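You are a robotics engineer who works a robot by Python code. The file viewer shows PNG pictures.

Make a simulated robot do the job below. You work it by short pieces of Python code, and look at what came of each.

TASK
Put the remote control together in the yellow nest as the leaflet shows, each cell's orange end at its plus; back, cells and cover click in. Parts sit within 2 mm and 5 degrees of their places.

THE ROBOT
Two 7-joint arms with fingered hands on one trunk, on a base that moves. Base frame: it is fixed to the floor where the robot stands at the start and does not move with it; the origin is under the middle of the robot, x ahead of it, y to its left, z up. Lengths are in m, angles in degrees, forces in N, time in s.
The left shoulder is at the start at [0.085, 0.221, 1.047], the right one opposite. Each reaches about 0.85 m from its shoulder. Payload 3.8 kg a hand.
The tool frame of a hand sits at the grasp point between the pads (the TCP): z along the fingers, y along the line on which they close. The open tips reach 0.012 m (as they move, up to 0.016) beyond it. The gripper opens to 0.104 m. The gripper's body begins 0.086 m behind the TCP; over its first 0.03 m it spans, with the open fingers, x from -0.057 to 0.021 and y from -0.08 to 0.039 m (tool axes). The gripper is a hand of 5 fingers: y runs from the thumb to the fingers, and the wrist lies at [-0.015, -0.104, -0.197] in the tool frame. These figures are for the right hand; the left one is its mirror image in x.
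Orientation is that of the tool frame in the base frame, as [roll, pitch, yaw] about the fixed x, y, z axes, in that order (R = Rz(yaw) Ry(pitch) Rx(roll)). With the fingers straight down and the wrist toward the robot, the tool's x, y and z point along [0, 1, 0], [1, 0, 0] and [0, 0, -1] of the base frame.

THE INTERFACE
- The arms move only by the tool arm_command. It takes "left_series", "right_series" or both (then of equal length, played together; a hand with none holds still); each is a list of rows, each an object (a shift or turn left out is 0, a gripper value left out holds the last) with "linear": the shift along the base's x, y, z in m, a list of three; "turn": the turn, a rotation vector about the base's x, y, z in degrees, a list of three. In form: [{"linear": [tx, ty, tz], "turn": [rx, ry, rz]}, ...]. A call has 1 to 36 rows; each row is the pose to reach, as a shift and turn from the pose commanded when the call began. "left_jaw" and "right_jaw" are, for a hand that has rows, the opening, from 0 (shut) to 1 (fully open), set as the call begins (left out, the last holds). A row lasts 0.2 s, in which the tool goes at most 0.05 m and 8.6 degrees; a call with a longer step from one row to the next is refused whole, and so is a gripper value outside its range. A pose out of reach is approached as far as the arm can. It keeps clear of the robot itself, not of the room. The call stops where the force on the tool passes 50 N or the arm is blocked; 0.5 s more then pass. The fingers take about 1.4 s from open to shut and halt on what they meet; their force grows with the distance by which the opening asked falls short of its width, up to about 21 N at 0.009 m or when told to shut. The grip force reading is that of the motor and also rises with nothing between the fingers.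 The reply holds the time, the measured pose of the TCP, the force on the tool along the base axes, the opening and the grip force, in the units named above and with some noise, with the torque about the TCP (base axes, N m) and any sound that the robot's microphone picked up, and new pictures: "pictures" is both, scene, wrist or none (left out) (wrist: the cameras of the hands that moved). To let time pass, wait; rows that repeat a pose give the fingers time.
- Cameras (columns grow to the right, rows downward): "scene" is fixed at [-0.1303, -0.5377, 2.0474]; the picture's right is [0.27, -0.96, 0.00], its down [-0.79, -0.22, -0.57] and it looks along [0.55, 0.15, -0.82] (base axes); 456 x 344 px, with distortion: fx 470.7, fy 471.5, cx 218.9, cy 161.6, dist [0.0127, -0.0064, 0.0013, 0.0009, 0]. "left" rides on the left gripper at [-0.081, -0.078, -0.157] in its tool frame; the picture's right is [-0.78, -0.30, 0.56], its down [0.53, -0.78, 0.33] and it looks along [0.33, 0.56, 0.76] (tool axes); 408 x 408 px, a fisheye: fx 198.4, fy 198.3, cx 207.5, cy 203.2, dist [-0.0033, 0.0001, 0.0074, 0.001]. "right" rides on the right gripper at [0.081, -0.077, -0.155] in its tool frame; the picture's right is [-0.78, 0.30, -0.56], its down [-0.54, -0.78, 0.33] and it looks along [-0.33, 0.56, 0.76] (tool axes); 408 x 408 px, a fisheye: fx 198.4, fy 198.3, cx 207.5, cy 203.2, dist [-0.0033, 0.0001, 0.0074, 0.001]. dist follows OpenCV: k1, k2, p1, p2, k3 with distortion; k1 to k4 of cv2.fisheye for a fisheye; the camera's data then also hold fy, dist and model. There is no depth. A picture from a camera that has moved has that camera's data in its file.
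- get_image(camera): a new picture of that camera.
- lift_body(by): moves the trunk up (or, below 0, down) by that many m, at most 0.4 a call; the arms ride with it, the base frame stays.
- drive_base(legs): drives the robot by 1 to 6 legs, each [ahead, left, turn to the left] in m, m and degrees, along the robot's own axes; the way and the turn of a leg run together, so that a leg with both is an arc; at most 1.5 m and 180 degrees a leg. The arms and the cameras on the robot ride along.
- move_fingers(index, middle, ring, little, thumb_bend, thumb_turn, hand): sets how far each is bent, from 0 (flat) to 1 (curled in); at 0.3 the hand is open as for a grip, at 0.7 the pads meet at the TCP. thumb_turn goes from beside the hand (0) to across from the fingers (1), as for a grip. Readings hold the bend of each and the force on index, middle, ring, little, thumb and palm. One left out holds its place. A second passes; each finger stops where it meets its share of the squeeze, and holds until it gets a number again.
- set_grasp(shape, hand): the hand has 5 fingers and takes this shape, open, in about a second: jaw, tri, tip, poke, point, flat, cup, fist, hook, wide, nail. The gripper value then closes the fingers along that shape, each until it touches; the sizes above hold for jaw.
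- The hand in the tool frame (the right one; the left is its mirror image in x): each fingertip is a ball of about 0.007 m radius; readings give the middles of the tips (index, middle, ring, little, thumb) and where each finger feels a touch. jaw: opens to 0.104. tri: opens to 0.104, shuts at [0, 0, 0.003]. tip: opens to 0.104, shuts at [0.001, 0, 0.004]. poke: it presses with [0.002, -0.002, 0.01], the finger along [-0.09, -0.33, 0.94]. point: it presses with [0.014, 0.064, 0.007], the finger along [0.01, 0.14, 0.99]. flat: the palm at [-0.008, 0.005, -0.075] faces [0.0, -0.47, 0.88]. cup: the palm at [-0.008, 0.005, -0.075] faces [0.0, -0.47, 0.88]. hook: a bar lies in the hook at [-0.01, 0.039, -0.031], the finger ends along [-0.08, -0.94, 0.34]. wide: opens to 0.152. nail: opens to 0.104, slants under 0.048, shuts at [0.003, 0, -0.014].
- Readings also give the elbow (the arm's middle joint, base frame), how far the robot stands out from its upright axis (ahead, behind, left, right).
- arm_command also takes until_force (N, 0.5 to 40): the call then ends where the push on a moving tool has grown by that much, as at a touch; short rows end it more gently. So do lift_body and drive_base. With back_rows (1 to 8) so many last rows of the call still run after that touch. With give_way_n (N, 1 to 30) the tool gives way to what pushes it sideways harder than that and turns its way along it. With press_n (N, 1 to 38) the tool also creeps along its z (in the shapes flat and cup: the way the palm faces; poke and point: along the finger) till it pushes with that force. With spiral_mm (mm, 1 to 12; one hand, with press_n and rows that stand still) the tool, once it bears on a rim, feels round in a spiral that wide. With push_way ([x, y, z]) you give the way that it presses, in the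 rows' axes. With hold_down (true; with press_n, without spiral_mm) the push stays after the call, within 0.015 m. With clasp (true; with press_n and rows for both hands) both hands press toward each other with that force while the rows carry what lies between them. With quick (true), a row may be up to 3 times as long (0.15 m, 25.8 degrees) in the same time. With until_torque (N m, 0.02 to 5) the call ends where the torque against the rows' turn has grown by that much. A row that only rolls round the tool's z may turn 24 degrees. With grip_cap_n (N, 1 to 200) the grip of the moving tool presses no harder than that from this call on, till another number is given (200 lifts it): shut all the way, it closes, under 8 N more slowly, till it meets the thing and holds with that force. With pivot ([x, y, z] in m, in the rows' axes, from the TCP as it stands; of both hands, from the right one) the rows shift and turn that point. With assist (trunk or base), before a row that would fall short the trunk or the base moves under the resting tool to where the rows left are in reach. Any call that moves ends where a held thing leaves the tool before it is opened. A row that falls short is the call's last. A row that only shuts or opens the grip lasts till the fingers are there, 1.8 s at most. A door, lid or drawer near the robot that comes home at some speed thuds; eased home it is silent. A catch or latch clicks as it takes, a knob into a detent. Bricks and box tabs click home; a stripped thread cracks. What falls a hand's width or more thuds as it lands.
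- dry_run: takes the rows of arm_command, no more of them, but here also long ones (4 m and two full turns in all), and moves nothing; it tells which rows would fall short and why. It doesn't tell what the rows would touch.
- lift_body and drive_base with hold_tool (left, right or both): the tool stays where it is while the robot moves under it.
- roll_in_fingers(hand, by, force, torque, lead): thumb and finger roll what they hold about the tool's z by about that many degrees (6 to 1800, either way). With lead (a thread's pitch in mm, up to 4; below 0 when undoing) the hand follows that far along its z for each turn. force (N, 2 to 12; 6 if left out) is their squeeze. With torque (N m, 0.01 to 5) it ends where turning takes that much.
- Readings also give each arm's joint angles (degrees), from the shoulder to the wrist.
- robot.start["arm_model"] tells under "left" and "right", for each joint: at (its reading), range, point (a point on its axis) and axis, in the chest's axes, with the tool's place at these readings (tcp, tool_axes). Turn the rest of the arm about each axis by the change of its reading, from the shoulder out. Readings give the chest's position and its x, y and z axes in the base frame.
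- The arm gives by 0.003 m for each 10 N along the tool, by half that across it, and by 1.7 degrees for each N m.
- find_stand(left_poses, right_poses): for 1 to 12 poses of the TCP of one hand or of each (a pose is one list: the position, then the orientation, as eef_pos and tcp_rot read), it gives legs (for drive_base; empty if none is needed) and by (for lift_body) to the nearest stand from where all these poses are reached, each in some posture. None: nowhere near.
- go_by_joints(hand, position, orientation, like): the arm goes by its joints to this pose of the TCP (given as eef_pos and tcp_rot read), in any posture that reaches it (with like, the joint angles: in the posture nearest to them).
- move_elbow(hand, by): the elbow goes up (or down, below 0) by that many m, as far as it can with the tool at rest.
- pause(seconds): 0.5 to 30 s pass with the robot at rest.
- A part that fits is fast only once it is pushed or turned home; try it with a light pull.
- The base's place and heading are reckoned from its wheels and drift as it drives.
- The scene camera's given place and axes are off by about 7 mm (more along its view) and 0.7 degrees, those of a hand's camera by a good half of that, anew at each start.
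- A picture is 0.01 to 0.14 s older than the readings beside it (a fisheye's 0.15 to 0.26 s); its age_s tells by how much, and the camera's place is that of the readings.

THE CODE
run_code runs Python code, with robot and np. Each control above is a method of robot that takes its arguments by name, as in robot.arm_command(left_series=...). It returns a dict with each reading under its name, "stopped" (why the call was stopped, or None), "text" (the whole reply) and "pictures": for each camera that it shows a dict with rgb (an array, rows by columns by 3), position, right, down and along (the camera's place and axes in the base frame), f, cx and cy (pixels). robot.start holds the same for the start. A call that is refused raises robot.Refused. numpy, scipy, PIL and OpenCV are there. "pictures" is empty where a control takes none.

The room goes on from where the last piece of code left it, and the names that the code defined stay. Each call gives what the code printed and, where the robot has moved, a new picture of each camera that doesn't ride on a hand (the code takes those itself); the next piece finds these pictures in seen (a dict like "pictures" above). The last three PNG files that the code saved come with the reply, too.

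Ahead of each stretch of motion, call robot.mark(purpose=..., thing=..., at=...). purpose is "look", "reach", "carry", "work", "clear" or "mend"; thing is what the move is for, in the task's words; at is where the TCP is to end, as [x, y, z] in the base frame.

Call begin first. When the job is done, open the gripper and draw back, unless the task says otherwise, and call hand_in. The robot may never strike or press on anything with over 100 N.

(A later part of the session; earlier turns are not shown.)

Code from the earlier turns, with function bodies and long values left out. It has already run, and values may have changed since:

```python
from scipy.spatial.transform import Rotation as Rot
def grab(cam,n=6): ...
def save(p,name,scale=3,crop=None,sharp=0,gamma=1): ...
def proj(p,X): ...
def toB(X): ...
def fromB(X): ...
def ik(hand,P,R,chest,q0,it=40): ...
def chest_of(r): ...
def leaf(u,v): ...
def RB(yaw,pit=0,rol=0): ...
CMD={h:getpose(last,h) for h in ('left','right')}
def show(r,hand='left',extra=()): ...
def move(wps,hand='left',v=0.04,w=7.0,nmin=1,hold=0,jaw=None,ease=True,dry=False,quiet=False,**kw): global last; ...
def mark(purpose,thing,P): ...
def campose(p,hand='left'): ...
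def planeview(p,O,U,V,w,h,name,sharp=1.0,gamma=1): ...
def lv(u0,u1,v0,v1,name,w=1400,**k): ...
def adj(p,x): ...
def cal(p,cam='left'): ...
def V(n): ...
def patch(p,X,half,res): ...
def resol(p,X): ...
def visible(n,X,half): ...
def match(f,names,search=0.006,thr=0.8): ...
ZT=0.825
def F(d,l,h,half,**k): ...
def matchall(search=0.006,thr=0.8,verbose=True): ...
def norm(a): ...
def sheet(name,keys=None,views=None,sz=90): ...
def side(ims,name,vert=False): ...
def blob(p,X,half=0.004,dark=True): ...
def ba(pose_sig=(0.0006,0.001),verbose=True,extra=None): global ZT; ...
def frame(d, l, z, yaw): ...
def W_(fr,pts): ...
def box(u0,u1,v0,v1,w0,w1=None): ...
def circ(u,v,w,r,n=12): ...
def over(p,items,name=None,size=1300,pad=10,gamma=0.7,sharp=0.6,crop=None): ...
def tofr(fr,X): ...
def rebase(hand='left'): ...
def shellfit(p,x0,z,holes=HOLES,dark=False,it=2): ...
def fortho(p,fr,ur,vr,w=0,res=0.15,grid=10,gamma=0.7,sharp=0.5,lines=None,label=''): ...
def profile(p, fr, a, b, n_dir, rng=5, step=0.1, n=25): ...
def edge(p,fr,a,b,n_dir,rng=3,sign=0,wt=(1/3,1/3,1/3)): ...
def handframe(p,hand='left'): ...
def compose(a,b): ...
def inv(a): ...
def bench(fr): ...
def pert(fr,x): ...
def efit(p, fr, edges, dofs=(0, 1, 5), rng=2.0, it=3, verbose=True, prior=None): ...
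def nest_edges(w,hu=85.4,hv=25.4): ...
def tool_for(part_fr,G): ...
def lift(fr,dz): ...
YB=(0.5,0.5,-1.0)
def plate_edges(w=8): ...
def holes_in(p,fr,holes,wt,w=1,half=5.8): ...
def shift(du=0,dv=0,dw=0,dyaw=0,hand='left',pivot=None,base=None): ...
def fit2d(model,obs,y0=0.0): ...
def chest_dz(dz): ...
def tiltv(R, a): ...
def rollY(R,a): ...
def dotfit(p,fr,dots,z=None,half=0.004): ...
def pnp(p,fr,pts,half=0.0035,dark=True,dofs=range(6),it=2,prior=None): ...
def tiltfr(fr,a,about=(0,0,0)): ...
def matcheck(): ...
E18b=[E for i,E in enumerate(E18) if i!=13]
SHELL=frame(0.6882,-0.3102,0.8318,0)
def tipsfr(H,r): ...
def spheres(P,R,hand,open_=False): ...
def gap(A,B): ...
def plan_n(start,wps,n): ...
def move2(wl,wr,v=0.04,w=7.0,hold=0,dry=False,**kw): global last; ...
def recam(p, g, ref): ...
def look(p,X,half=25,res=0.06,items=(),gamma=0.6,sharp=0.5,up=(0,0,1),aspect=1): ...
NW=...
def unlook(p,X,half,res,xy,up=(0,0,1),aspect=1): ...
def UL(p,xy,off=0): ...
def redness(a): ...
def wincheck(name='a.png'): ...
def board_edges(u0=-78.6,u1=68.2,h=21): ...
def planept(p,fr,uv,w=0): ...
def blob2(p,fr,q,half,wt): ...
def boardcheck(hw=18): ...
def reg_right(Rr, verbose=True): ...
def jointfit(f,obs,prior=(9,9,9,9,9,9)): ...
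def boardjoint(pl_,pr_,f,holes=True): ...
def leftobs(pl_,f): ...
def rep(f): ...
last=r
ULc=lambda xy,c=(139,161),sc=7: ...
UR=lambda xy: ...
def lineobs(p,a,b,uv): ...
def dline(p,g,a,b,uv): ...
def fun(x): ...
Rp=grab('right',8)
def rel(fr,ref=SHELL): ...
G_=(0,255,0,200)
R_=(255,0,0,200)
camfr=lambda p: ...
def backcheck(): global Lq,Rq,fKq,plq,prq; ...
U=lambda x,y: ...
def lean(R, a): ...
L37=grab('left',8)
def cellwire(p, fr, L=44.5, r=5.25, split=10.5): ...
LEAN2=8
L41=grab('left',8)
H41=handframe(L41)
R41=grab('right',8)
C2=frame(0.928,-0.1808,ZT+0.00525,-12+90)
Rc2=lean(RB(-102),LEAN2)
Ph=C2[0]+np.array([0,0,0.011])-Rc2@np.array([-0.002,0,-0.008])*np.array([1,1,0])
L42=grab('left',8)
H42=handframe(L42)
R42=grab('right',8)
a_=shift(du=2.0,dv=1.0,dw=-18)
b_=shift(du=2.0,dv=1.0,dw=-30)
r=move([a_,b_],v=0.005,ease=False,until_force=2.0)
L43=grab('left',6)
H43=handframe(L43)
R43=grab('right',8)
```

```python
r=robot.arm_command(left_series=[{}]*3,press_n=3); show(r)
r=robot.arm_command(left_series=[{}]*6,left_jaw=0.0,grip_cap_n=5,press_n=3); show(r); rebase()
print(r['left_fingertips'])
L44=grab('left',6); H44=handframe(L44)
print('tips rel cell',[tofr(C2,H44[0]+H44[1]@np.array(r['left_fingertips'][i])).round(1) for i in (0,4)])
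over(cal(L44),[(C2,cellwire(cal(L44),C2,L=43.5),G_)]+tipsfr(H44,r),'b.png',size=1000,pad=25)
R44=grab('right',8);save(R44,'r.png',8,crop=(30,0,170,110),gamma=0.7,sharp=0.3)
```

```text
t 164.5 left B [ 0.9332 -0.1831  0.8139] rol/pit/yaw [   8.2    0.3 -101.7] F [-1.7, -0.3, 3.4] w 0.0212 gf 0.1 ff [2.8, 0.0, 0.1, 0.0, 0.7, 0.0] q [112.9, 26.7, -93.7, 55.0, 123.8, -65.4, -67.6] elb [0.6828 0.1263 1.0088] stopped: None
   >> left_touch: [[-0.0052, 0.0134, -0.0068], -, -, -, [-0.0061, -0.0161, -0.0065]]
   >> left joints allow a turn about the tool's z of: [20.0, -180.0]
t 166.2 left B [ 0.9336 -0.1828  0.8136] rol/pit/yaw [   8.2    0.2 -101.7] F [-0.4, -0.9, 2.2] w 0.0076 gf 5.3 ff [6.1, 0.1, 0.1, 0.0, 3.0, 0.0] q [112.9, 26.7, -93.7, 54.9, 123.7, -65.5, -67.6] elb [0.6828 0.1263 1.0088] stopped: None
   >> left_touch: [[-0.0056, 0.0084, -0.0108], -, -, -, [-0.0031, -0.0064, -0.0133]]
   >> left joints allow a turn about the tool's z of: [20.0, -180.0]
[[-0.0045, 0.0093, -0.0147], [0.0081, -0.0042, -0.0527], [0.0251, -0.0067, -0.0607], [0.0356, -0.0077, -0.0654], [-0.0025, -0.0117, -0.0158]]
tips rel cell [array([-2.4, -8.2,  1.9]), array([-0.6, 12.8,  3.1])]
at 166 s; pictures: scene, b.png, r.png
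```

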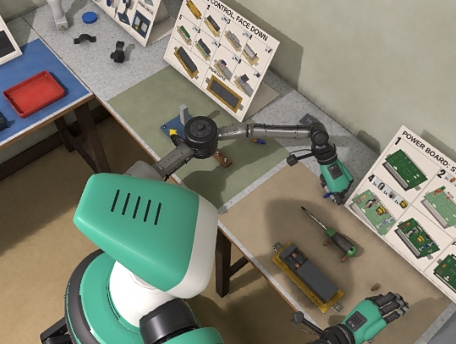

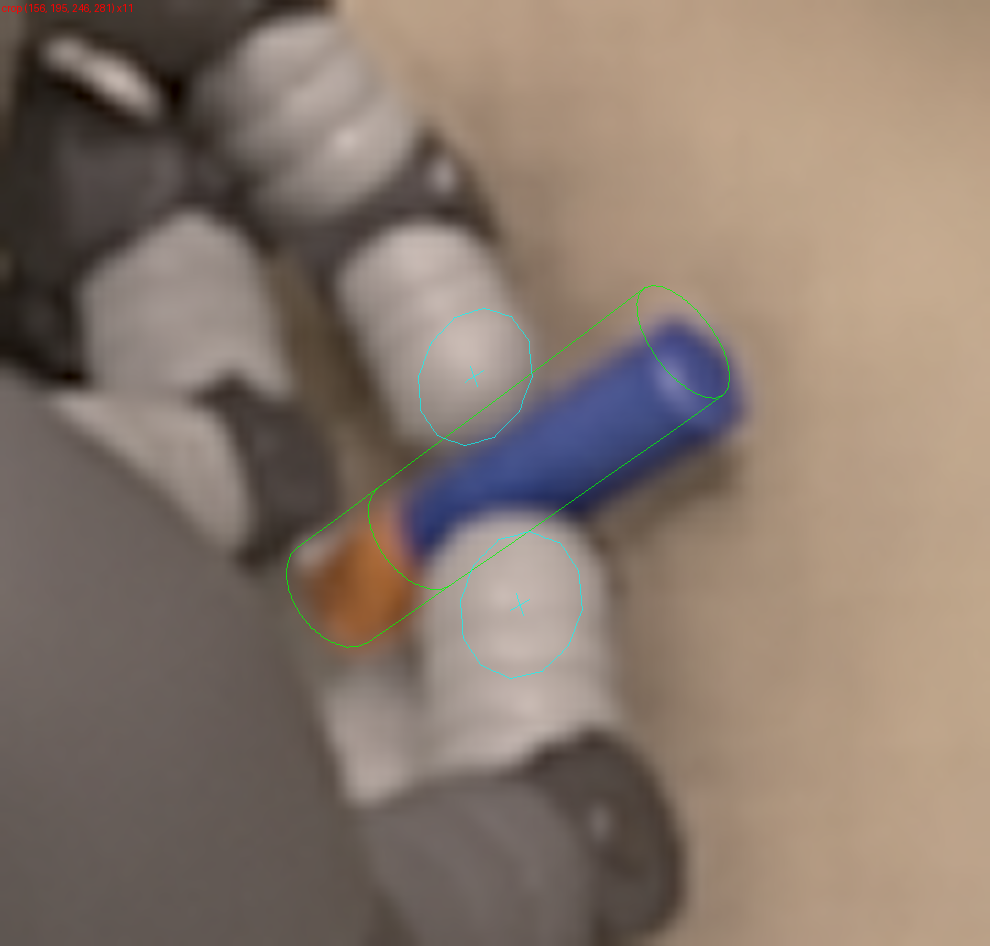

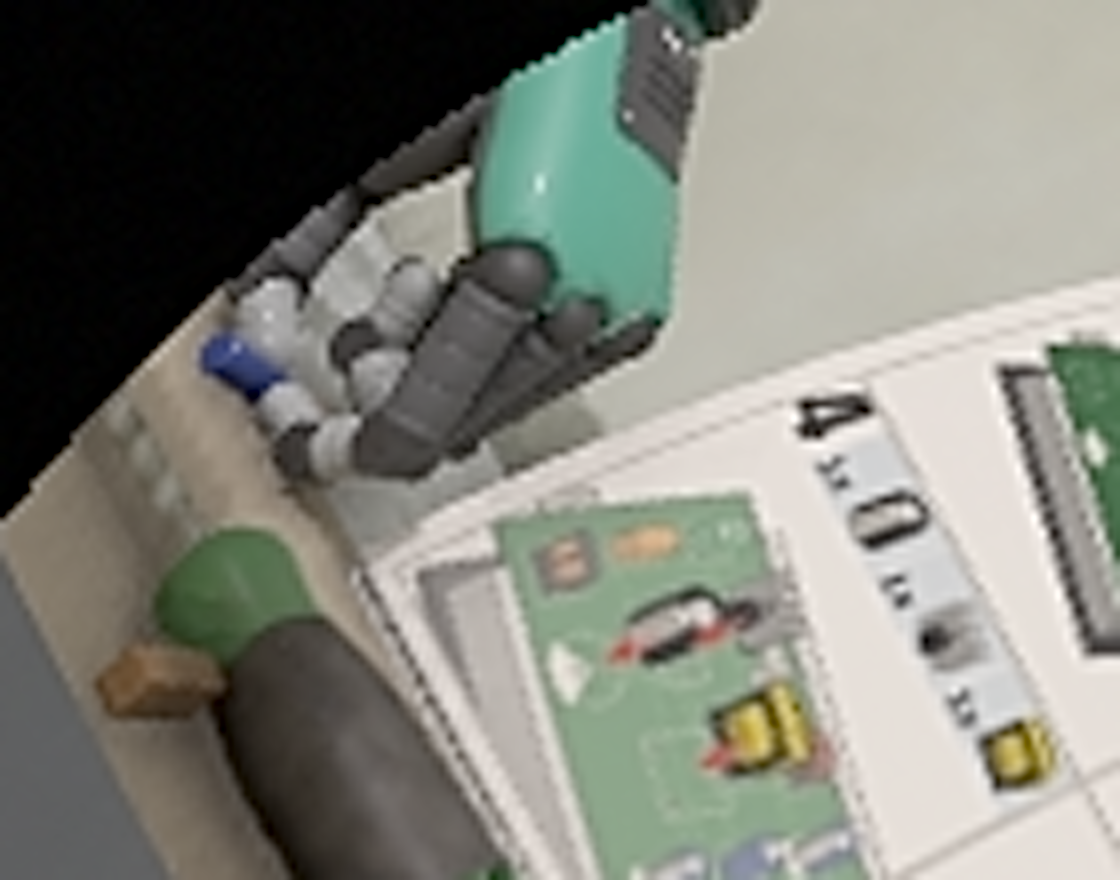

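```python
rebase()
mark('carry','cell',W_(SHELL,(-46,-7,20)))
r=move([shift(dw=16),shift(dv=-5,dw=48)],v=0.008,ease=False)
L45=grab('left',8); H45=handframe(L45); print(toB(H45[0]),r['left_fingertips'])
Cg=compose(H45,compose(inv(H44),pert(C2,(-1,2.3,0,0,0,3))))
over(cal(L45),[(Cg,cellwire(cal(L45),Cg,L=43.5),G_)]+tipsfr(H45,r),'b.png',size=1000,pad=15)
R45=grab('right',8); save(R45,'r.png',8,crop=(30,0,170,110),gamma=0.7,sharp=0.3)
```

```text
t 168.0 left B [ 0.9269 -0.1801  0.8612] rol/pit/yaw [   8.3    0.1 -101.7] F [0.5, -0.3, 0.1] w 0.006 gf 5.2 ff [3.9, 0.0, 0.1, 0.0, 3.7, 0.1] q [116.6, 27.3, -91.5, 56.1, 122.8, -69.4, -64.2] elb [0.6829 0.1297 1.03  ] stopped: None
   >> left_touch: [[-0.002, 0.0044, -0.0111], -, -, -, [-0.0028, -0.0063, -0.0128]]
   >> left joints allow a turn about the tool's z of: [20.0, -180.0]
[ 0.9276 -0.1812  0.8625] [[-0.0045, 0.0088, -0.0145], [0.009, -0.0025, -0.0569], [0.0249, -0.0047, -0.0643], [0.0371, -0.0058, -0.069], [-0.0019, -0.0118, -0.0148]]
at 168 s; pictures: scene, b.png, r.png
```

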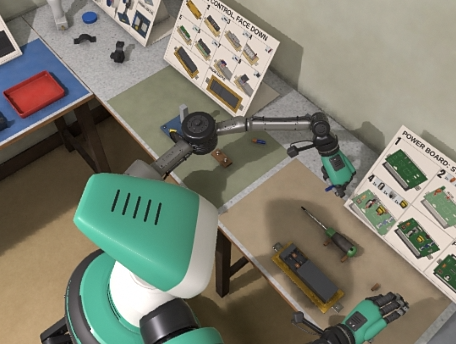

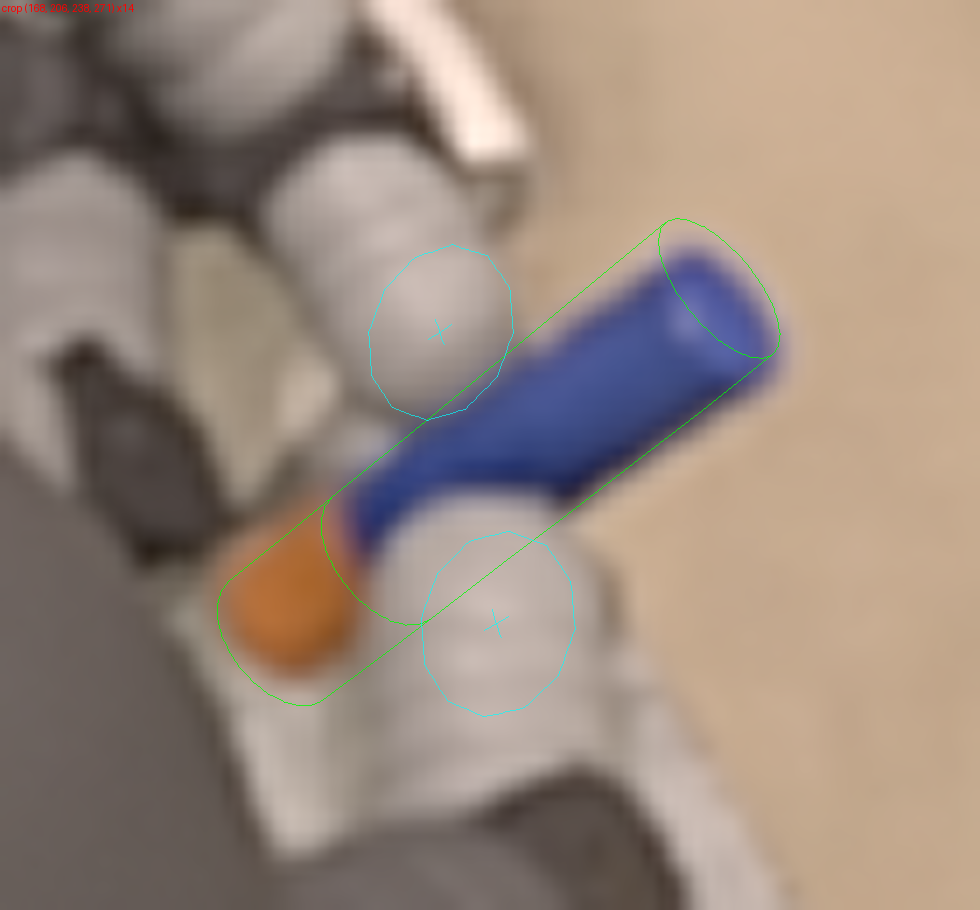

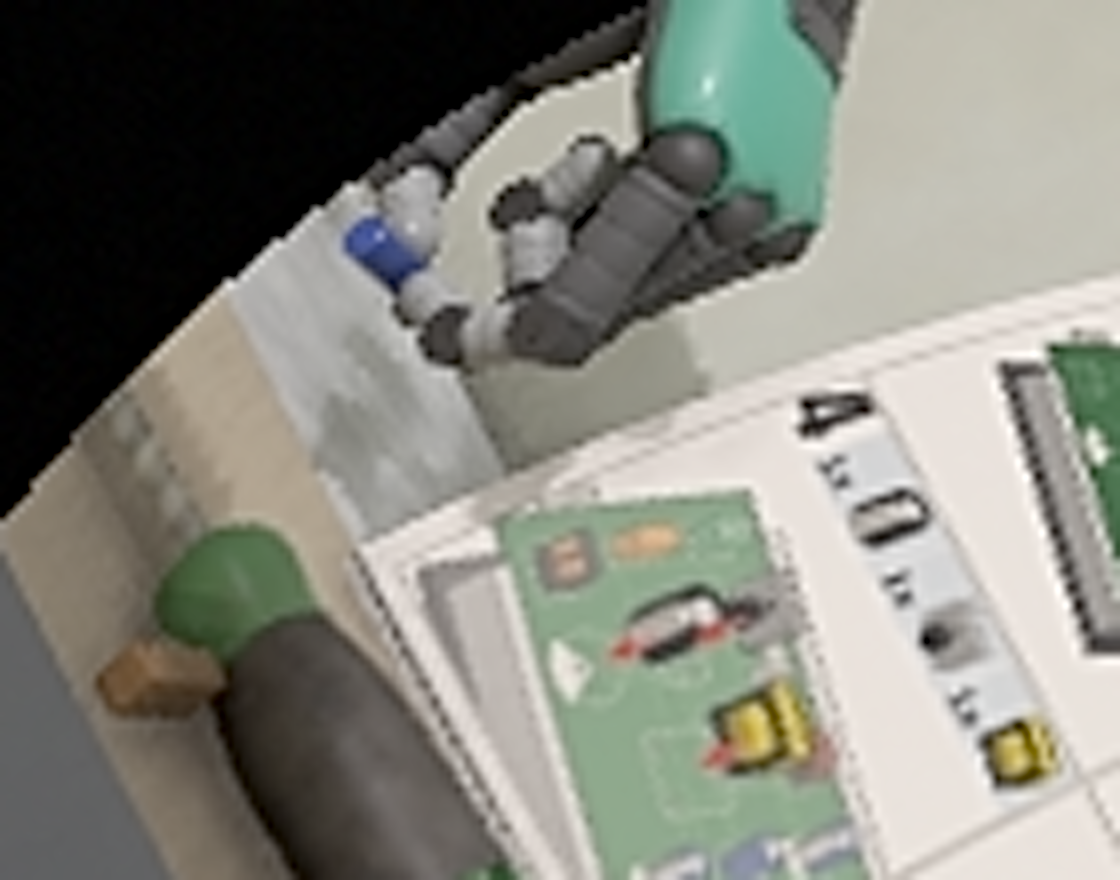

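```python
from scipy.optimize import minimize
rr_=last; ch=chest_of(rr_); qR=np.array(rr_['right_joint angles'])
rebase('right'); PR,RR=CMD['right']; print(toB(PR),qR)
bayP=W_(SHELL,[(-72,-25,10),(-72,25,45),(-72,-25,45),(-20,-25,10),(-20,25,45),(-85,-25,10),(-72,-10,50)])
Lposes=[(W_(SHELL,(-46,-7,h)),lean(RB(-187),8)) for h in (5,40)]+[(W_(SHELL,(-46,7,h)),RB(y,p)) for h in (5,45) for y in (-8,8) for p in (0,-15,15)]+[(W_(SHELL,(-46,0,h)),RB(y)) for h in (15,50) for y in (-90,-45,-135)]
LS=np.vstack([spheres(P,R,'left') for P,R in Lposes])
def rcam(P,R):
    p=dict(Rp); p['position']=P+R@np.array([0.081,-0.077,-0.155]); p['right'],p['down'],p['along']=[R@np.array(a) for a in ([-0.78,0.30,-0.56],[-0.54,-0.78,0.33],[-0.33,0.56,0.76])]; return p
def pose_of(x): return PR+x[:3]*0.1,Rot.from_rotvec(x[3:6]).as_matrix()@RR
def evalp(x,verbose=False,want=(-30,-150,85)):
    P,R=pose_of(x); p=rcam(P,R); uv=proj(p,bayP); rad=np.linalg.norm(uv-[207.5,203.2],axis=1).max(); bord=min(uv.min(),407-uv.max())
    S=spheres(P,R,'right',True); g=gap(S,LS); Sb=np.array([toB(s[:3]) for s in S])
    over_b=Sb[:,0]+S[:,3]>0.585; zc=np.min(np.where(over_b,Sb[:,2]-S[:,3]-0.862,1))
    lf=np.min(((0.9296+0.55*(Sb[:,2]-ZT))-Sb[:,0])*0.876-S[:,3])
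    q,e,m=ik('right',P,R,ch,qR,it=12); c=tofr(SHELL,p['position'])
    cost=np.sum(((c-want)/np.array([40,50,40]))**2)+max(0,rad-198)**2*0.05+max(0,12-bord)**2*0.05+(max(0,0.03-g)*300)**2+(max(0,0.012-zc)*300)**2+(max(0,0.04-lf)*300)**2+max(0,8-m)**2*0.1+e*0.2+np.sum(x**2)*0.5
    if verbose: print('TCP',toB(P),'cam',c.round(0),'rad',round(rad),'bord',round(bord),'gap',round(g,3),'zc',round(zc,3),'leaf',round(lf,3),'ik',q.round(0),round(e,1),round(m,1),'turn',np.degrees(np.linalg.norm(x[3:])).round(0),'cost',round(cost,2))
    return cost
evalp(np.zeros(6),True)
import time; t0=time.time(); sols=[]
for x0 in (np.zeros(6),np.r_[fromB((-0.3,0.8,0)),0,0,0.4]):
    s=minimize(evalp,x0,method='Powell',options=dict(maxfev=1500,xtol=1e-2,ftol=1e-3)); evalp(s.x,True); sols.append(s.x)
print(time.time()-t0)
```

```text
[ 0.714  -0.5164  0.9142] [-61.   87.9  80.3 138.7  15.5 -44.9  52.6]
TCP [ 0.714  -0.5164  0.9142] cam [  85. -120.  108.] rad 353 bord -78 gap -0.005 zc 0.005 leaf 0.195 ik [-52.  88.  72. 139.  16. -45.  52.] 0.0 5.4 turn 0.0 cost 1726.33
TCP [ 0.6412 -0.449   0.9361] cam [  68. -128.  262.] rad 182 bord 26 gap 0.029 zc 0.054 leaf 0.245 ik [-47.  90.  90. 137.  79. -69.  60.] 0.0 7.3 turn 53.0 cost 26.91
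TCP [ 0.6803 -0.4698  0.9014] cam [  89. -171.  141.] rad 199 bord 36 gap 0.029 zc 0.011 leaf 0.201 ik [-51.  88.  82. 137.  68. -46.   2.] 0.0 7.3 turn 29.0 cost 11.42
5.343965291976929
at 168 s; pictures: none, as the robot has not moved
```

```python
rng_=np.random.default_rng(1); t0=time.time(); res=[]
for k in range(14):
    x0=np.r_[fromB((rng_.uniform(-1.6,-0.3),rng_.uniform(0.3,1.6),rng_.uniform(-0.3,0.3))),rng_.normal(0,0.35,3)]
    s=minimize(evalp,x0,method='Nelder-Mead',options=dict(maxfev=700,initial_simplex=x0+np.vstack([np.zeros(6),0.25*np.eye(6)]))); res.append((s.fun,s.x))
res.sort(key=lambda a:a[0])
for f_,x in res[:6]: evalp(x,True)
print(time.time()-t0, 'chest',toB(ch[0]), last['text'][-700:])
```

```text
TCP [ 0.7082 -0.4251  0.9319] cam [  86. -167.  123.] rad 199 bord 12 gap 0.029 zc 0.012 leaf 0.217 ik [-45.  82.  62. 136.  10.  -6.  67.] 0.0 7.8 turn 34.0 cost 10.12
TCP [ 0.7038 -0.425   0.9317] cam [  83. -170.  131.] rad 198 bord 11 gap 0.03 zc 0.012 leaf 0.219 ik [-48.  82.  65. 137.  15.  -8.  66.] 0.0 6.7 turn 35.0 cost 10.34
TCP [ 0.678  -0.4695  0.9016] cam [  87. -171.  144.] rad 199 bord 38 gap 0.029 zc 0.012 leaf 0.203 ik [-51.  88.  82. 137.  68. -46.   4.] 0.0 7.1 turn 28.0 cost 11.39
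TCP [ 0.674  -0.4708  0.9004] cam [  85. -171.  147.] rad 199 bord 38 gap 0.029 zc 0.012 leaf 0.204 ik [-51.  88.  83. 137.  69. -49.   4.] 0.0 7.0 turn 29.0 cost 11.44
TCP [ 0.6899 -0.4324  0.9366] cam [  94. -187.  108.] rad 198 bord 11 gap 0.03 zc 0.012 leaf 0.242 ik [-25.  71.  40. 138. -11.  -1.  81.] 0.0 6.1 turn 39.0 cost 11.64
TCP [ 0.6655 -0.4732  0.8964] cam [  84. -172.  154.] rad 197 bord 34 gap 0.029 zc 0.012 leaf 0.205 ik [-50.  89.  84. 136.  72. -54.   4.] 0.0 7.8 turn 32.0 cost 11.71
34.13681387901306 chest [ 0.2962 -0.1036  1.0059] 
right_shape: jaw
right_bend: [0.3, 0.3, 0.3, 0.3, 0.3, 0.97]
right_finger forces: [0.0, 0.0, 0.1, 0.1, 0.1, 0.0]
right_fingertips: [[0.0053, 0.0574, 0.0028], [-0.0111, 0.0588, 0.0042], [-0.0283, 0.059, 0.0001], [-0.0437, 0.0561, -0.019], [0.0004, -0.0591, 0.0024]]
right_joint angles: [-61.0, 87.9, 80.3, 138.7, 15.5, -44.9, 52.6]
right_elbow: [-0.1792, -0.6275, 0.9911]
left joints allow a turn about the tool's z of: [20.0, -180.0]
trunk travel left (down, up): [-0.094, 0.362]
robot x, y, heading: [0.1408, -0.2028, -50.2]
stands out: [0.747, 0.365, 0.394, 0.581]
chest position: [0.1832, -0.2548, 1.0059]
chest axes: [[0.6009, -0.7261, -0.3342], [0.7704, 0.6376, 0.0], [0.2131, -0.2575, 0.9425]]
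at 168 s; pictures: none, as the robot has not moved
```

```python
BLU=(-0.5,-0.5,1.0); ORA=(1.0,-0.2,-0.8)
CL=dict(L=43.5,r=5.2,split=10.0)
def celledges(p,fr,keys='abcdBSO'):
    L,r,sp=CL['L'],CL['r'],CL['split']
    c=tofr(fr,np.array(p['position'])); a0=np.arctan2(c[2],c[1]); da=np.arccos(r/np.hypot(c[1],c[2])); E={}
    for k,(a,u0,u1,wt) in dict(a=(a0+da,-18,-11,BLU),b=(a0-da,-18,-11,BLU),c=(a0+da,13,18,ORA),d=(a0-da,13,18,ORA)).items():
        n=np.array([0,np.cos(a),np.sin(a)]); E[k]=(n*r+[u0,0,0],n*r+[u1,0,0],n,-1,wt)
    t=np.array([0,-np.sin(a0),np.cos(a0)]); n0=np.array([0,np.cos(a0),np.sin(a0)])
    def arc(u,s): return (np.array([u,0,0])+s*n0*r*0.98-t*1.7,np.array([u,0,0])+s*n0*r*0.98+t*1.7)
    E['B']=(*arc(-L/2,-1 if c[0]<-L/2 else 1),(-1,0,0),-1,BLU)
    E['S']=(*arc(sp,1),(1,0,0),1,(0.5,0,-0.5))
    E['O']=(*arc(L/2,-1 if c[0]>L/2 else 1),(1,0,0),-1,ORA)
    return [E[k] for k in keys]
for p in (L41,L42,L43,L37):
    p=cal(p); f=efit(p,C2,celledges(p,C2),dofs=(0,1,5),rng=2.0); print(rel(f,C2))
p=cal(L44); f44=pert(C2,(-1,2.3,0,0,0,5)); f44=efit(p,f44,celledges(p,f44),dofs=(0,1,5),rng=1.8); print('in hand at bench',rel(f44,H44))
p=cal(L45); f45=compose(H45,compose(inv(H44),f44)); f45=efit(p,f45,celledges(p,f45),dofs=(0,1,5),rng=1.8); print('in hand',rel(f45,H45))
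GC=compose(inv(H45),f45)
side([over(cal(L43),[(C2,cellwire(cal(L43),C2,**CL),G_)],size=700),over(p,[(f45,cellwire(p,f45,**CL),G_)],size=700)],'a.png')
print(GC[1].round(3))
```

```text
res [-0.43, -0.47, -0.43, -0.27, -1.67, -0.72, -0.02] str [-29.6, -21.9, -20.0, -17.0, -23.9, 24.7, -24.5]
[-1.6  -0.32  0.    0.    0.   -0.58]
res [-0.43, -0.47, -1.22, -0.38, -1.61, -0.8, -0.01] str [-30.2, -19.8, -18.3, -16.0, -23.6, 22.8, -19.4]
[-1.25 -1.81  0.    0.    0.   -1.67]
res [-0.41, -0.49, -0.55, -0.25, -0.83, -1.09, 0.01] str [-28.8, -18.7, -17.3, -12.6, -25.1, 18.2, -15.7]
[ 0.53 -0.77  0.    0.    0.   -0.36]
res [-0.36, -0.54, -0.32, -0.18, -2.35, -0.23, -0.12] str [-27.2, -19.6, -16.6, -14.2, -20.4, 21.7, -20.0]
[-2.42 -0.25  0.    0.    0.    1.09]
res [-0.37, -0.63, -1.66, -0.24, -1.37, -0.34, -0.07] str [-28.2, -18.4, -17.3, -12.3, -25.0, 16.9, -10.2]
in hand at bench [ -3.98  -0.32 -12.79 179.11   9.12  12.84]
res [-0.4, -0.5, -1.59, -0.32, -1.13, -0.69, -0.01] str [-34.8, -28.8, -20.7, -13.1, -34.3, 17.5, -18.7]
in hand [ -3.8   -0.36 -12.76 179.29   7.12  12.85]
[[ 0.986  0.079  0.142]
 [ 0.079 -0.997  0.004]
 [ 0.142  0.008 -0.99 ]]
at 168 s; pictures: a.png
```

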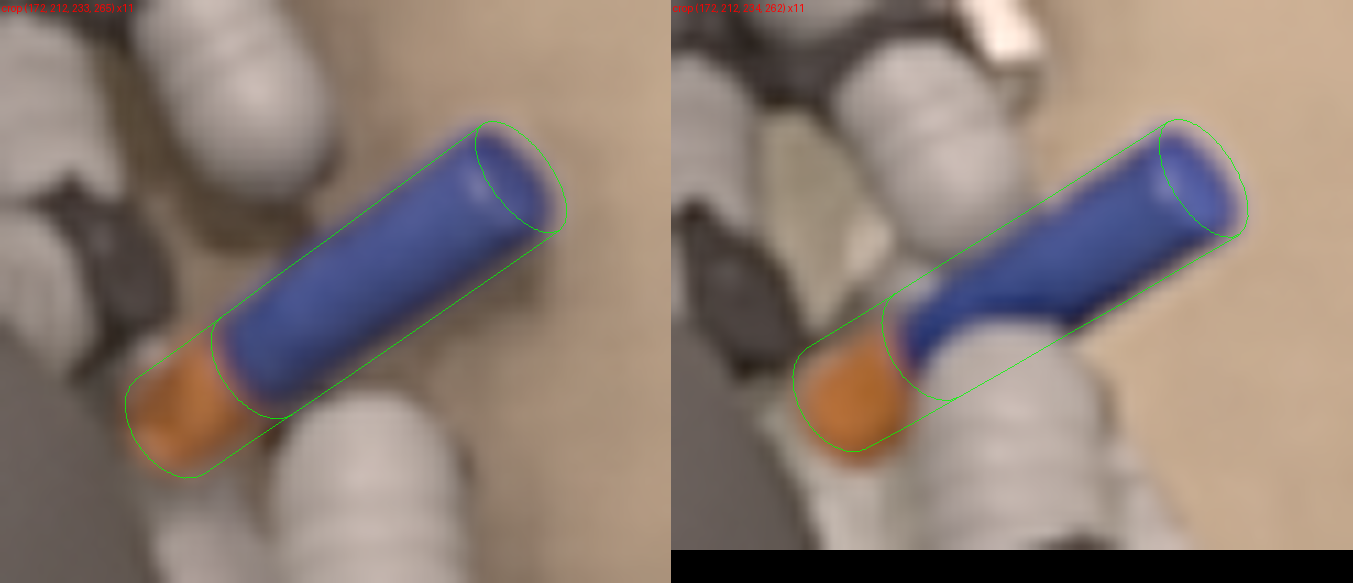

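```python
GC=pert(GC,(0.6,0.2,0,0,0,1.0))
tg=tool_for(pert(SHELL,(-45.5,-7,39,0,0,0)),GC); print(toB(tg[0]))
rebase()
mid=(fromB((0.82,-0.22,0.905)),lean(RB(-140),8)); pre=lift(tg,0.022)
move([mid,pre,tg],dry=True,v=0.035,w=7)
obs=pose_of(res[0][1]); move([obs],hand='right',dry=True)
mark('carry','cell',tg[0])
r=move([mid,pre,tg],v=0.035,w=7)
mark('look','cell',obs[0])
r=move([obs],hand='right',v=0.03,w=7,hold=1)
L46=grab('left',8); H46=handframe(L46); R46=grab('right',8)
save(L46,'l.png',6,crop=(130,130,330,330),gamma=0.65,sharp=0.5); save(R46,'r.png',3,gamma=0.65,sharp=0.3)
```

```text
[ 0.6809 -0.2697  0.8587]
13 every row is in reach
left fingertips at the last pose, as now bent (base frame): [[0.398, -0.603, 0.87], [0.405, -0.615, 0.914], [0.399, -0.629, 0.923], [0.394, -0.639, 0.93], [0.415, -0.615, 0.871]]
7 every row is in reach
right fingertips at the last pose, as now bent (base frame): [[0.376, -0.753, 0.972], [0.373, -0.769, 0.975], [0.365, -0.784, 0.98], [0.346, -0.792, 0.992], [0.301, -0.75, 0.883]]
t 171.0 left B [ 0.682  -0.2721  0.8559] rol/pit/yaw [   7.7    0.1 -176.5] F [-0.1, 0.9, 0.1] w 0.0063 gf 4.8 ff [3.9, 0.0, 0.0, 0.0, 3.7, 0.0] q [114.5, 12.8, -86.4, 73.6, 131.2, -94.5, -98.9] elb [0.6817 0.0566 1.0178] stopped: None
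   >> left_touch: [[-0.0034, 0.0026, -0.0119], -, -, -, [-0.0032, -0.0076, -0.0128]]
   >> left joints allow a turn about the tool's z of: [80.0, -280.0]
t 173.0 right B [ 0.7079 -0.4245  0.9307] rol/pit/yaw [-13.6  51.1  28.7] F [0.0, 0.1, 0.0] w 0.1041 gf 0.1 ff [0.0, 0.0, 0.1, 0.1, 0.1, 0.0] q [-41.2, 82.0, 57.7, 136.2, 10.2, -6.3, 66.2] elb [ 0.1915 -0.6078  0.9709] stopped: None
   >> left_touch: [[-0.0035, 0.0028, -0.012], -, -, -, [-0.0031, -0.0074, -0.0136]]
   >> right joints allow a turn about the tool's z of: [20.0, 0.0]
at 173 s; pictures: scene, l.png, r.png
```

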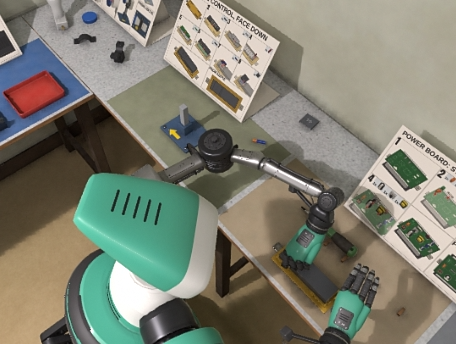

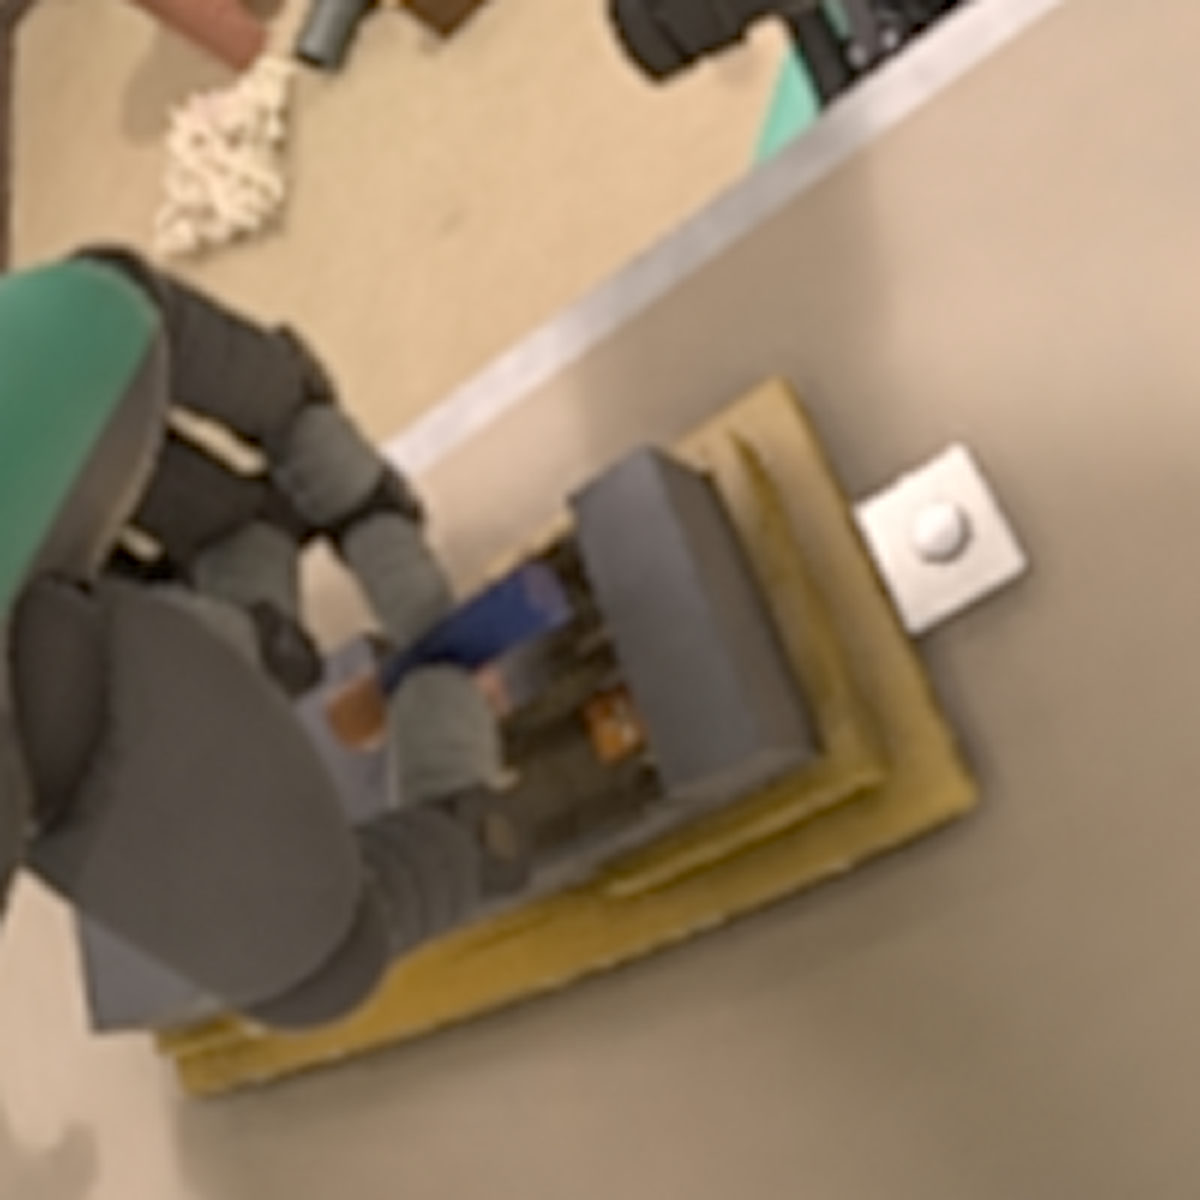

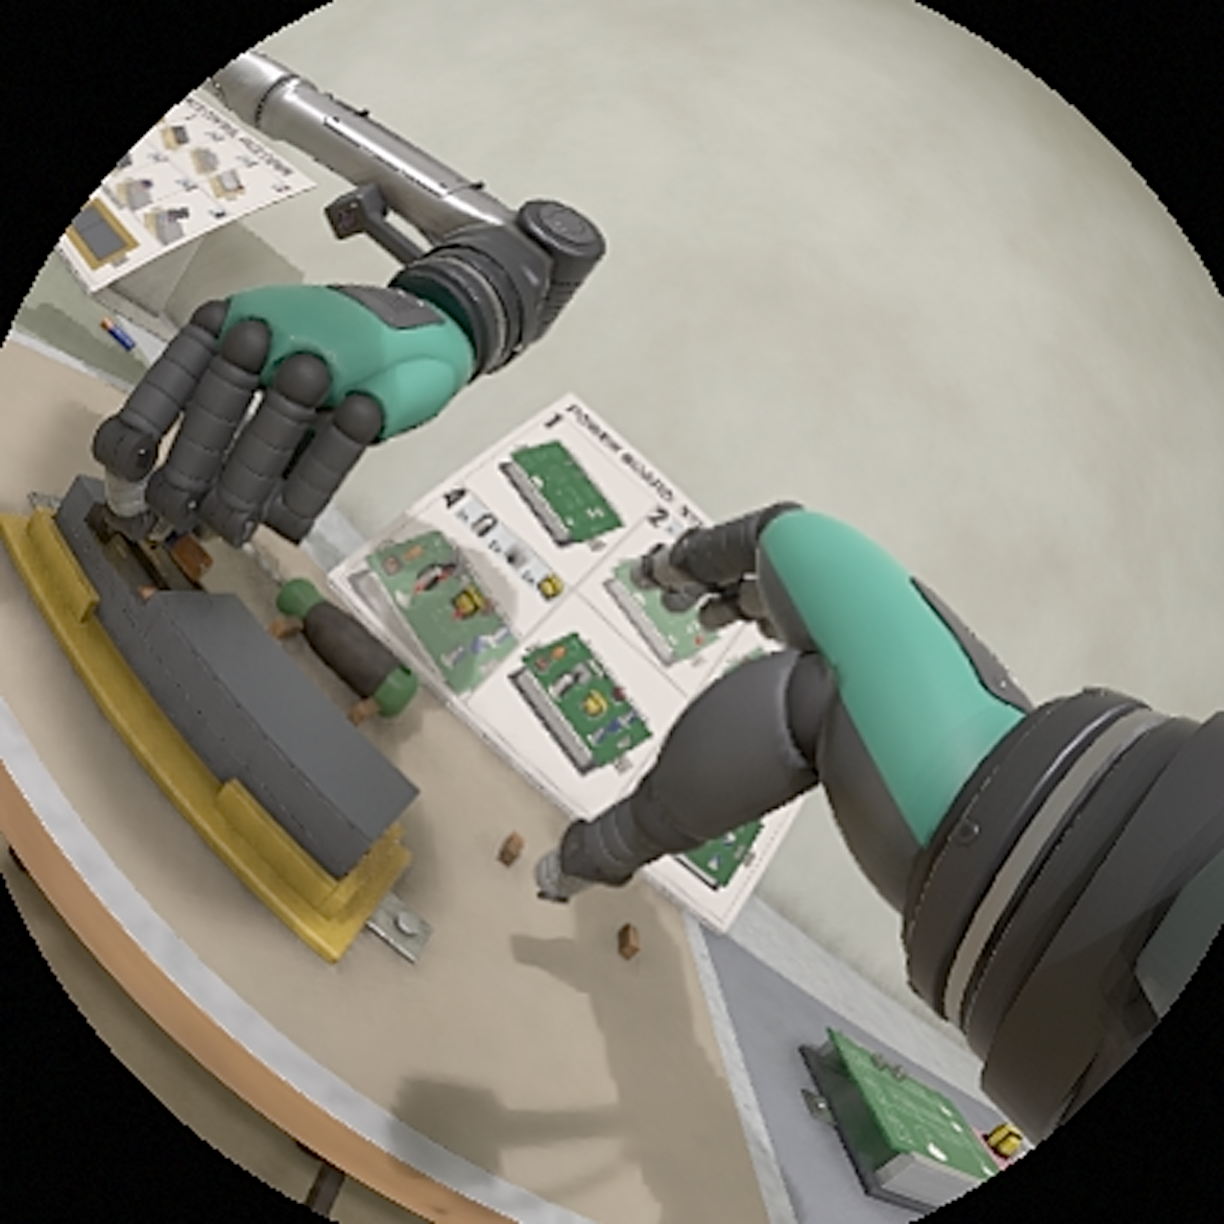

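```python
TOP=24.0; U0,U1=-68.3,-22.5
def REM(): return box(-85,U0,-25,25,TOP)+box(U1,85,-25,25,TOP)+[[(u,v,TOP),(u,v,w)] for u,w in ((-85,8),(U0,17),(U1,17),(85,8)) for v in (-25,25)]+[[(U0,v,17),(U1,v,17)] for v in (-25,25)]
pR=cal(R46,'right'); pL=cal(L46)
YL=(255,255,0,200)
over(pR,[(SHELL,REM(),G_),(SHELL,NW,R_)],'r.png',pad=8)
over(pL,[(SHELL,REM(),G_),(SHELL,NW,R_)],'l.png',pad=8)
print(tofr(SHELL,pR['position']),tofr(SHELL,pL['position']))
print(NW)
```

```text
[  86.1293 -167.8752  123.1   ] [-147.6723   63.0354  169.6605]
[[(40, -25.4, 7.7), (85.4, -25.4, 7.7)], [(40, -30.4, 7.7), (90.4, -30.4, 7.7)], [(90.4, -30.4, 7.7), (90.4, 30.4, 7.7)], [(85.4, -25.4, 7.7), (85.4, 25.4, 7.7)], [(40, -25.4, 7.7), (40, -30.4, 7.7)], [(-99.2, -39.3, -10), (99.2, -39.3, -10)], [(99.2, -39.3, -10), (99.2, 39.3, -10)], [(99.2, 39.3, -10), (-99.2, 39.3, -10)], [(-99.2, 39.3, -10), (-99.2, -39.3, -10)], [(-99.2, -39.3, -4), (99.2, -39.3, -4)], [(99.2, -39.3, -4), (99.2, 39.3, -4)], [(99.2, 39.3, -4), (-99.2, 39.3, -4)], [(-99.2, 39.3, -4), (-99.2, -39.3, -4)], [(-99.2, -39.3, -10), (-99.2, -39.3, -4)], [(99.2, -39.3, -10), (99.2, -39.3, -4)], [(99.2, 39.3, -10), (99.2, 39.3, -4)], [(-99.2, 39.3, -10), (-99.2, 39.3, -4)]]
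at 173 s; pictures: r.png, l.png
```

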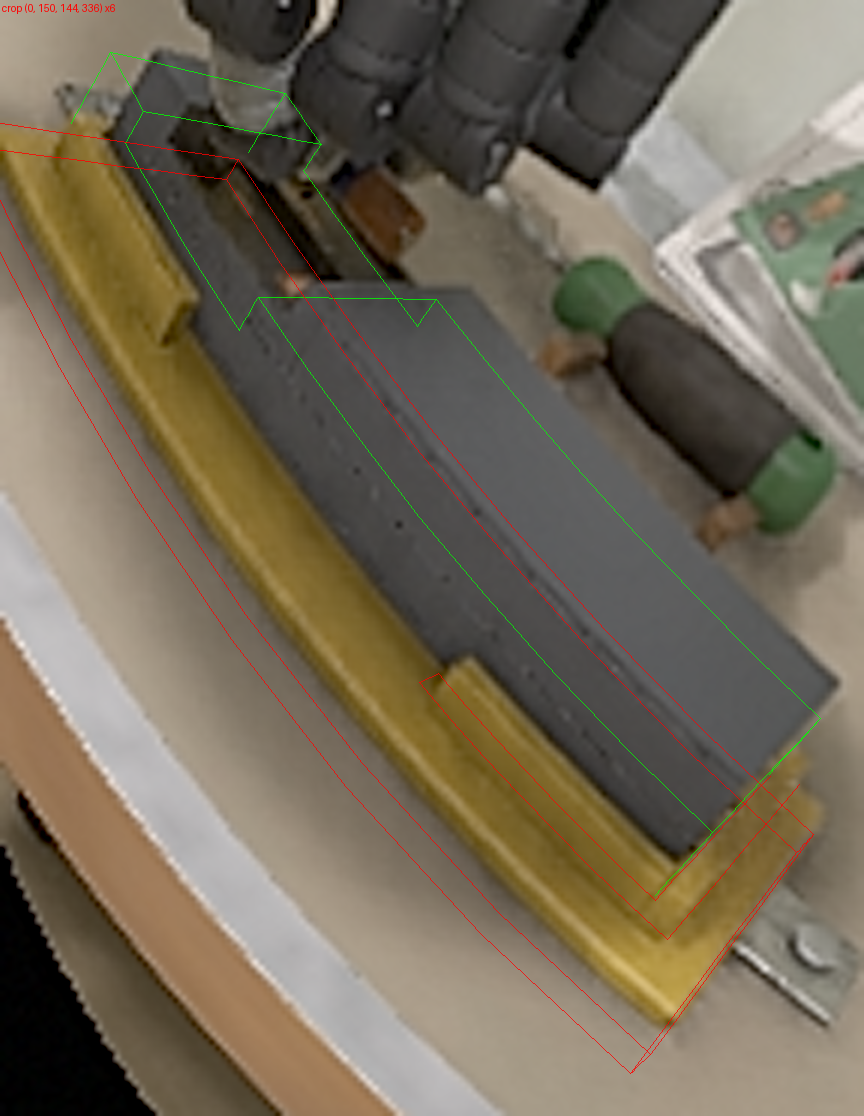

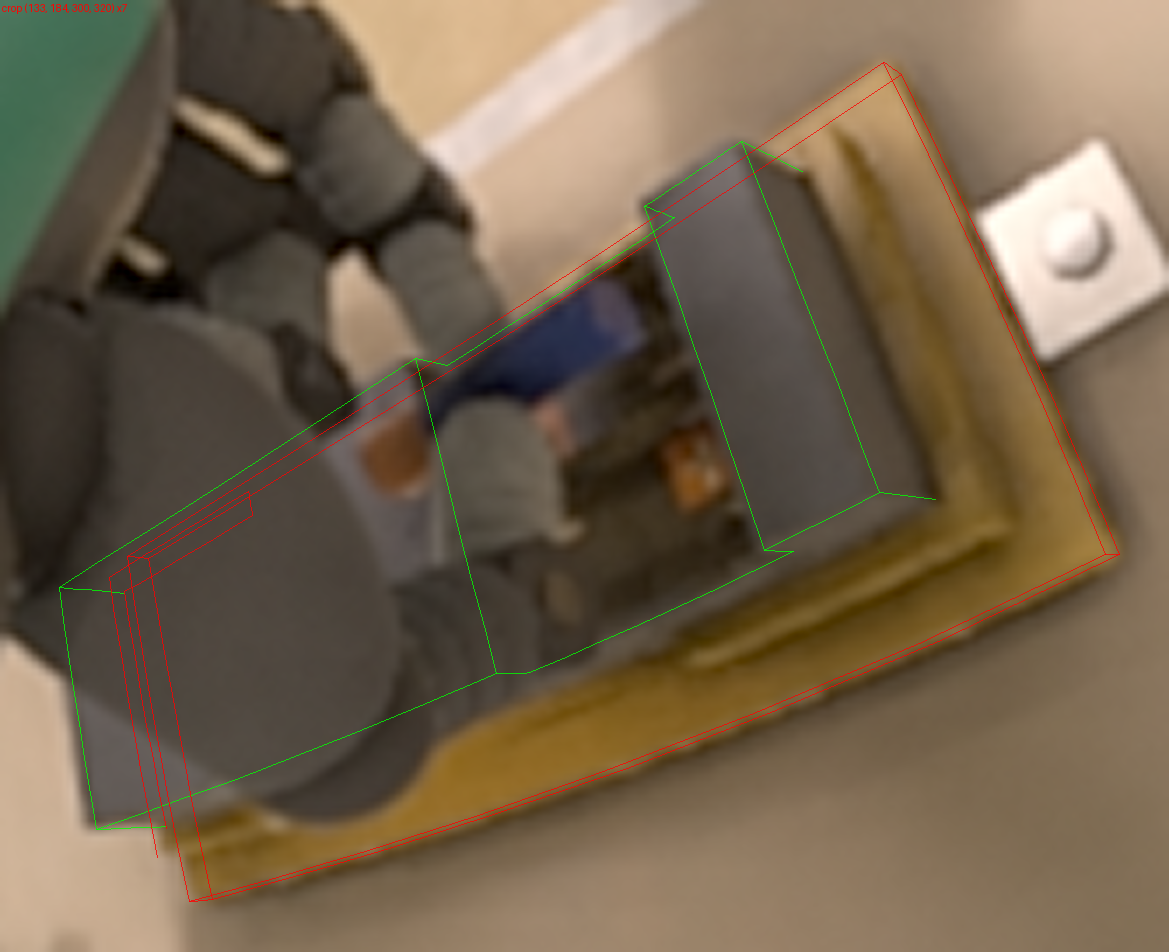

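```python
UU=lambda x,y,c=(0,150),s=6:np.array([c[0]+(x+0.5)/s-0.5,c[1]+(y+0.5)/s-0.5])
ob=[((85,25,24),UU(838,683)),((85,-25,24),UU(748,785)),((U1,25,24),UU(469,288)),((U1,-25,24),UU(296,295)),((-85,-25,24),UU(158,50)),((99.2,-39.3,-10),UU(668,1028)),((40,-25.4,7.7),UU(471,657)),((-40,-25.4,7.7),UU(197,297))]
g=jointfit(SHELL,[(pR,q,uv) for q,uv in ob],prior=(9,9,9,2,2,2)); print(rel(g))
pR1=recam(pR,g,SHELL)
GY=(1/3,1/3,1/3)
ER=[((50,-25.4,7.7),(80,-25.4,7.7),(0,-1,0),1,YB),((-80,-25.4,7.7),(-48,-25.4,7.7),(0,-1,0),1,YB),
    ((60,-39.3,-10),(95,-39.3,-10),(0,-1,0),-1,YB),((-10,-39.3,-10),(30,-39.3,-10),(0,-1,0),-1,YB),((-80,-39.3,-10),(-40,-39.3,-10),(0,-1,0),-1,YB),
    ((99.2,-36,-10),(99.2,-16,-10),(1,0,0),-1,YB),((85,-20,24),(85,20,24),(1,0,0),1,GY),
    ((55,25,24),(80,25,24),(0,1,0),1,GY),((-18,25,24),(0,25,24),(0,1,0),1,GY),
    ((-85,-23,24),(-85,-8,24),(-1,0,0),1,GY),((-85,-25,12),(-85,-25,22),(-1,0,0),1,GY),((-30,-25,-0),(20,-25,0),(0,0,1),-1,YB)]
g=efit(pR1,SHELL,ER[:11],dofs=range(6),rng=2.5,prior=(3,3,3,1,1,1)); print(rel(g)); pR2=recam(pR1,g,SHELL)
print('cam',tofr(SHELL,pR2['position']))
EL=[E18b[i] for i in (4,5,6,7,8)]+[((-85,-20,7.7),(-85,20,7.7),(-1,0,0),1,YB),((U0,-22,24),(U0,20,24),(1,0,0),-1,GY),((-83,-25,24),(-70,-25,24),(0,-1,0),1,GY),((85,10,24),(85,23,24),(1,0,0),1,GY),((70,25,24),(83,25,24),(0,1,0),0,GY),((-80,25.4,7.7),(-50,25.4,7.7),(0,1,0),1,YB)]
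g=efit(pL,SHELL,EL[:9]+EL[10:],dofs=(0,1,2,5),rng=2.0,prior=(3,3,2,1)); print(rel(g)); pL2=recam(pL,g,SHELL)
cellw=lambda p,f:(f,cellwire(p,f,**CL),(0,255,255,220))
HL=compose(camfr(pL2),compose(inv(camfr(pL)),H46)); fc=compose(HL,GC); print('cell',rel(fc))
I1=look(pR2,W_(SHELL,(-45,-5,25)),half=30,res=0.07,aspect=1.6,gamma=0.45,items=[(SHELL,REM(),(0,255,0,130)),cellw(pR2,fc)])
I2=look(pL2,W_(SHELL,(-45,-5,25)),half=30,res=0.07,aspect=1.6,gamma=0.45,items=[(SHELL,REM(),(0,255,0,130)),cellw(pL2,fc)])
I1.save('r.png'); I2.save('l.png')
over(pR2,[(SHELL,REM(),G_),(SHELL,NW,R_)],'a.png',pad=8)
```

```text
res px [[0.1, 0.6], [-0.4, 2.2], [-1.3, -0.0], [0.0, -0.1], [-3.1, 0.8], [0.1, -0.1], [1.4, -0.8], [0.9, -0.4]] sd [0.16 0.44 0.24 0.43 0.3  0.33]
[-0.82  9.75  1.2   1.03  0.13  1.89]
res [2.42, 2.33, -0.23, -0.01, -0.1, 0.48, -0.47, 0.16, -0.22, 1.77, -1.43] str [12.2, 9.9, -13.1, -10.5, -9.9, -26.0, 17.6, 9.3, 4.6, 14.3, 24.7]
[ 0.36 -0.69  1.82  0.9  -0.69 -1.91]
cam [  87.7707 -172.7386  125.1881]
res [-0.04, 0.16, -0.34, -0.24, 0.05, 0.28, 1.57, -0.08, 0.01, 0.79] str [-11.7, -13.7, -11.7, -12.3, -9.1, 7.3, -6.2, 18.2, 20.0, 6.8]
[-2.5   0.52  4.12  0.    0.   -0.45]
cell [-41.65  -8.3   33.13   0.     0.5    0.48]
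at 173 s; pictures: r.png, l.png, a.png
```

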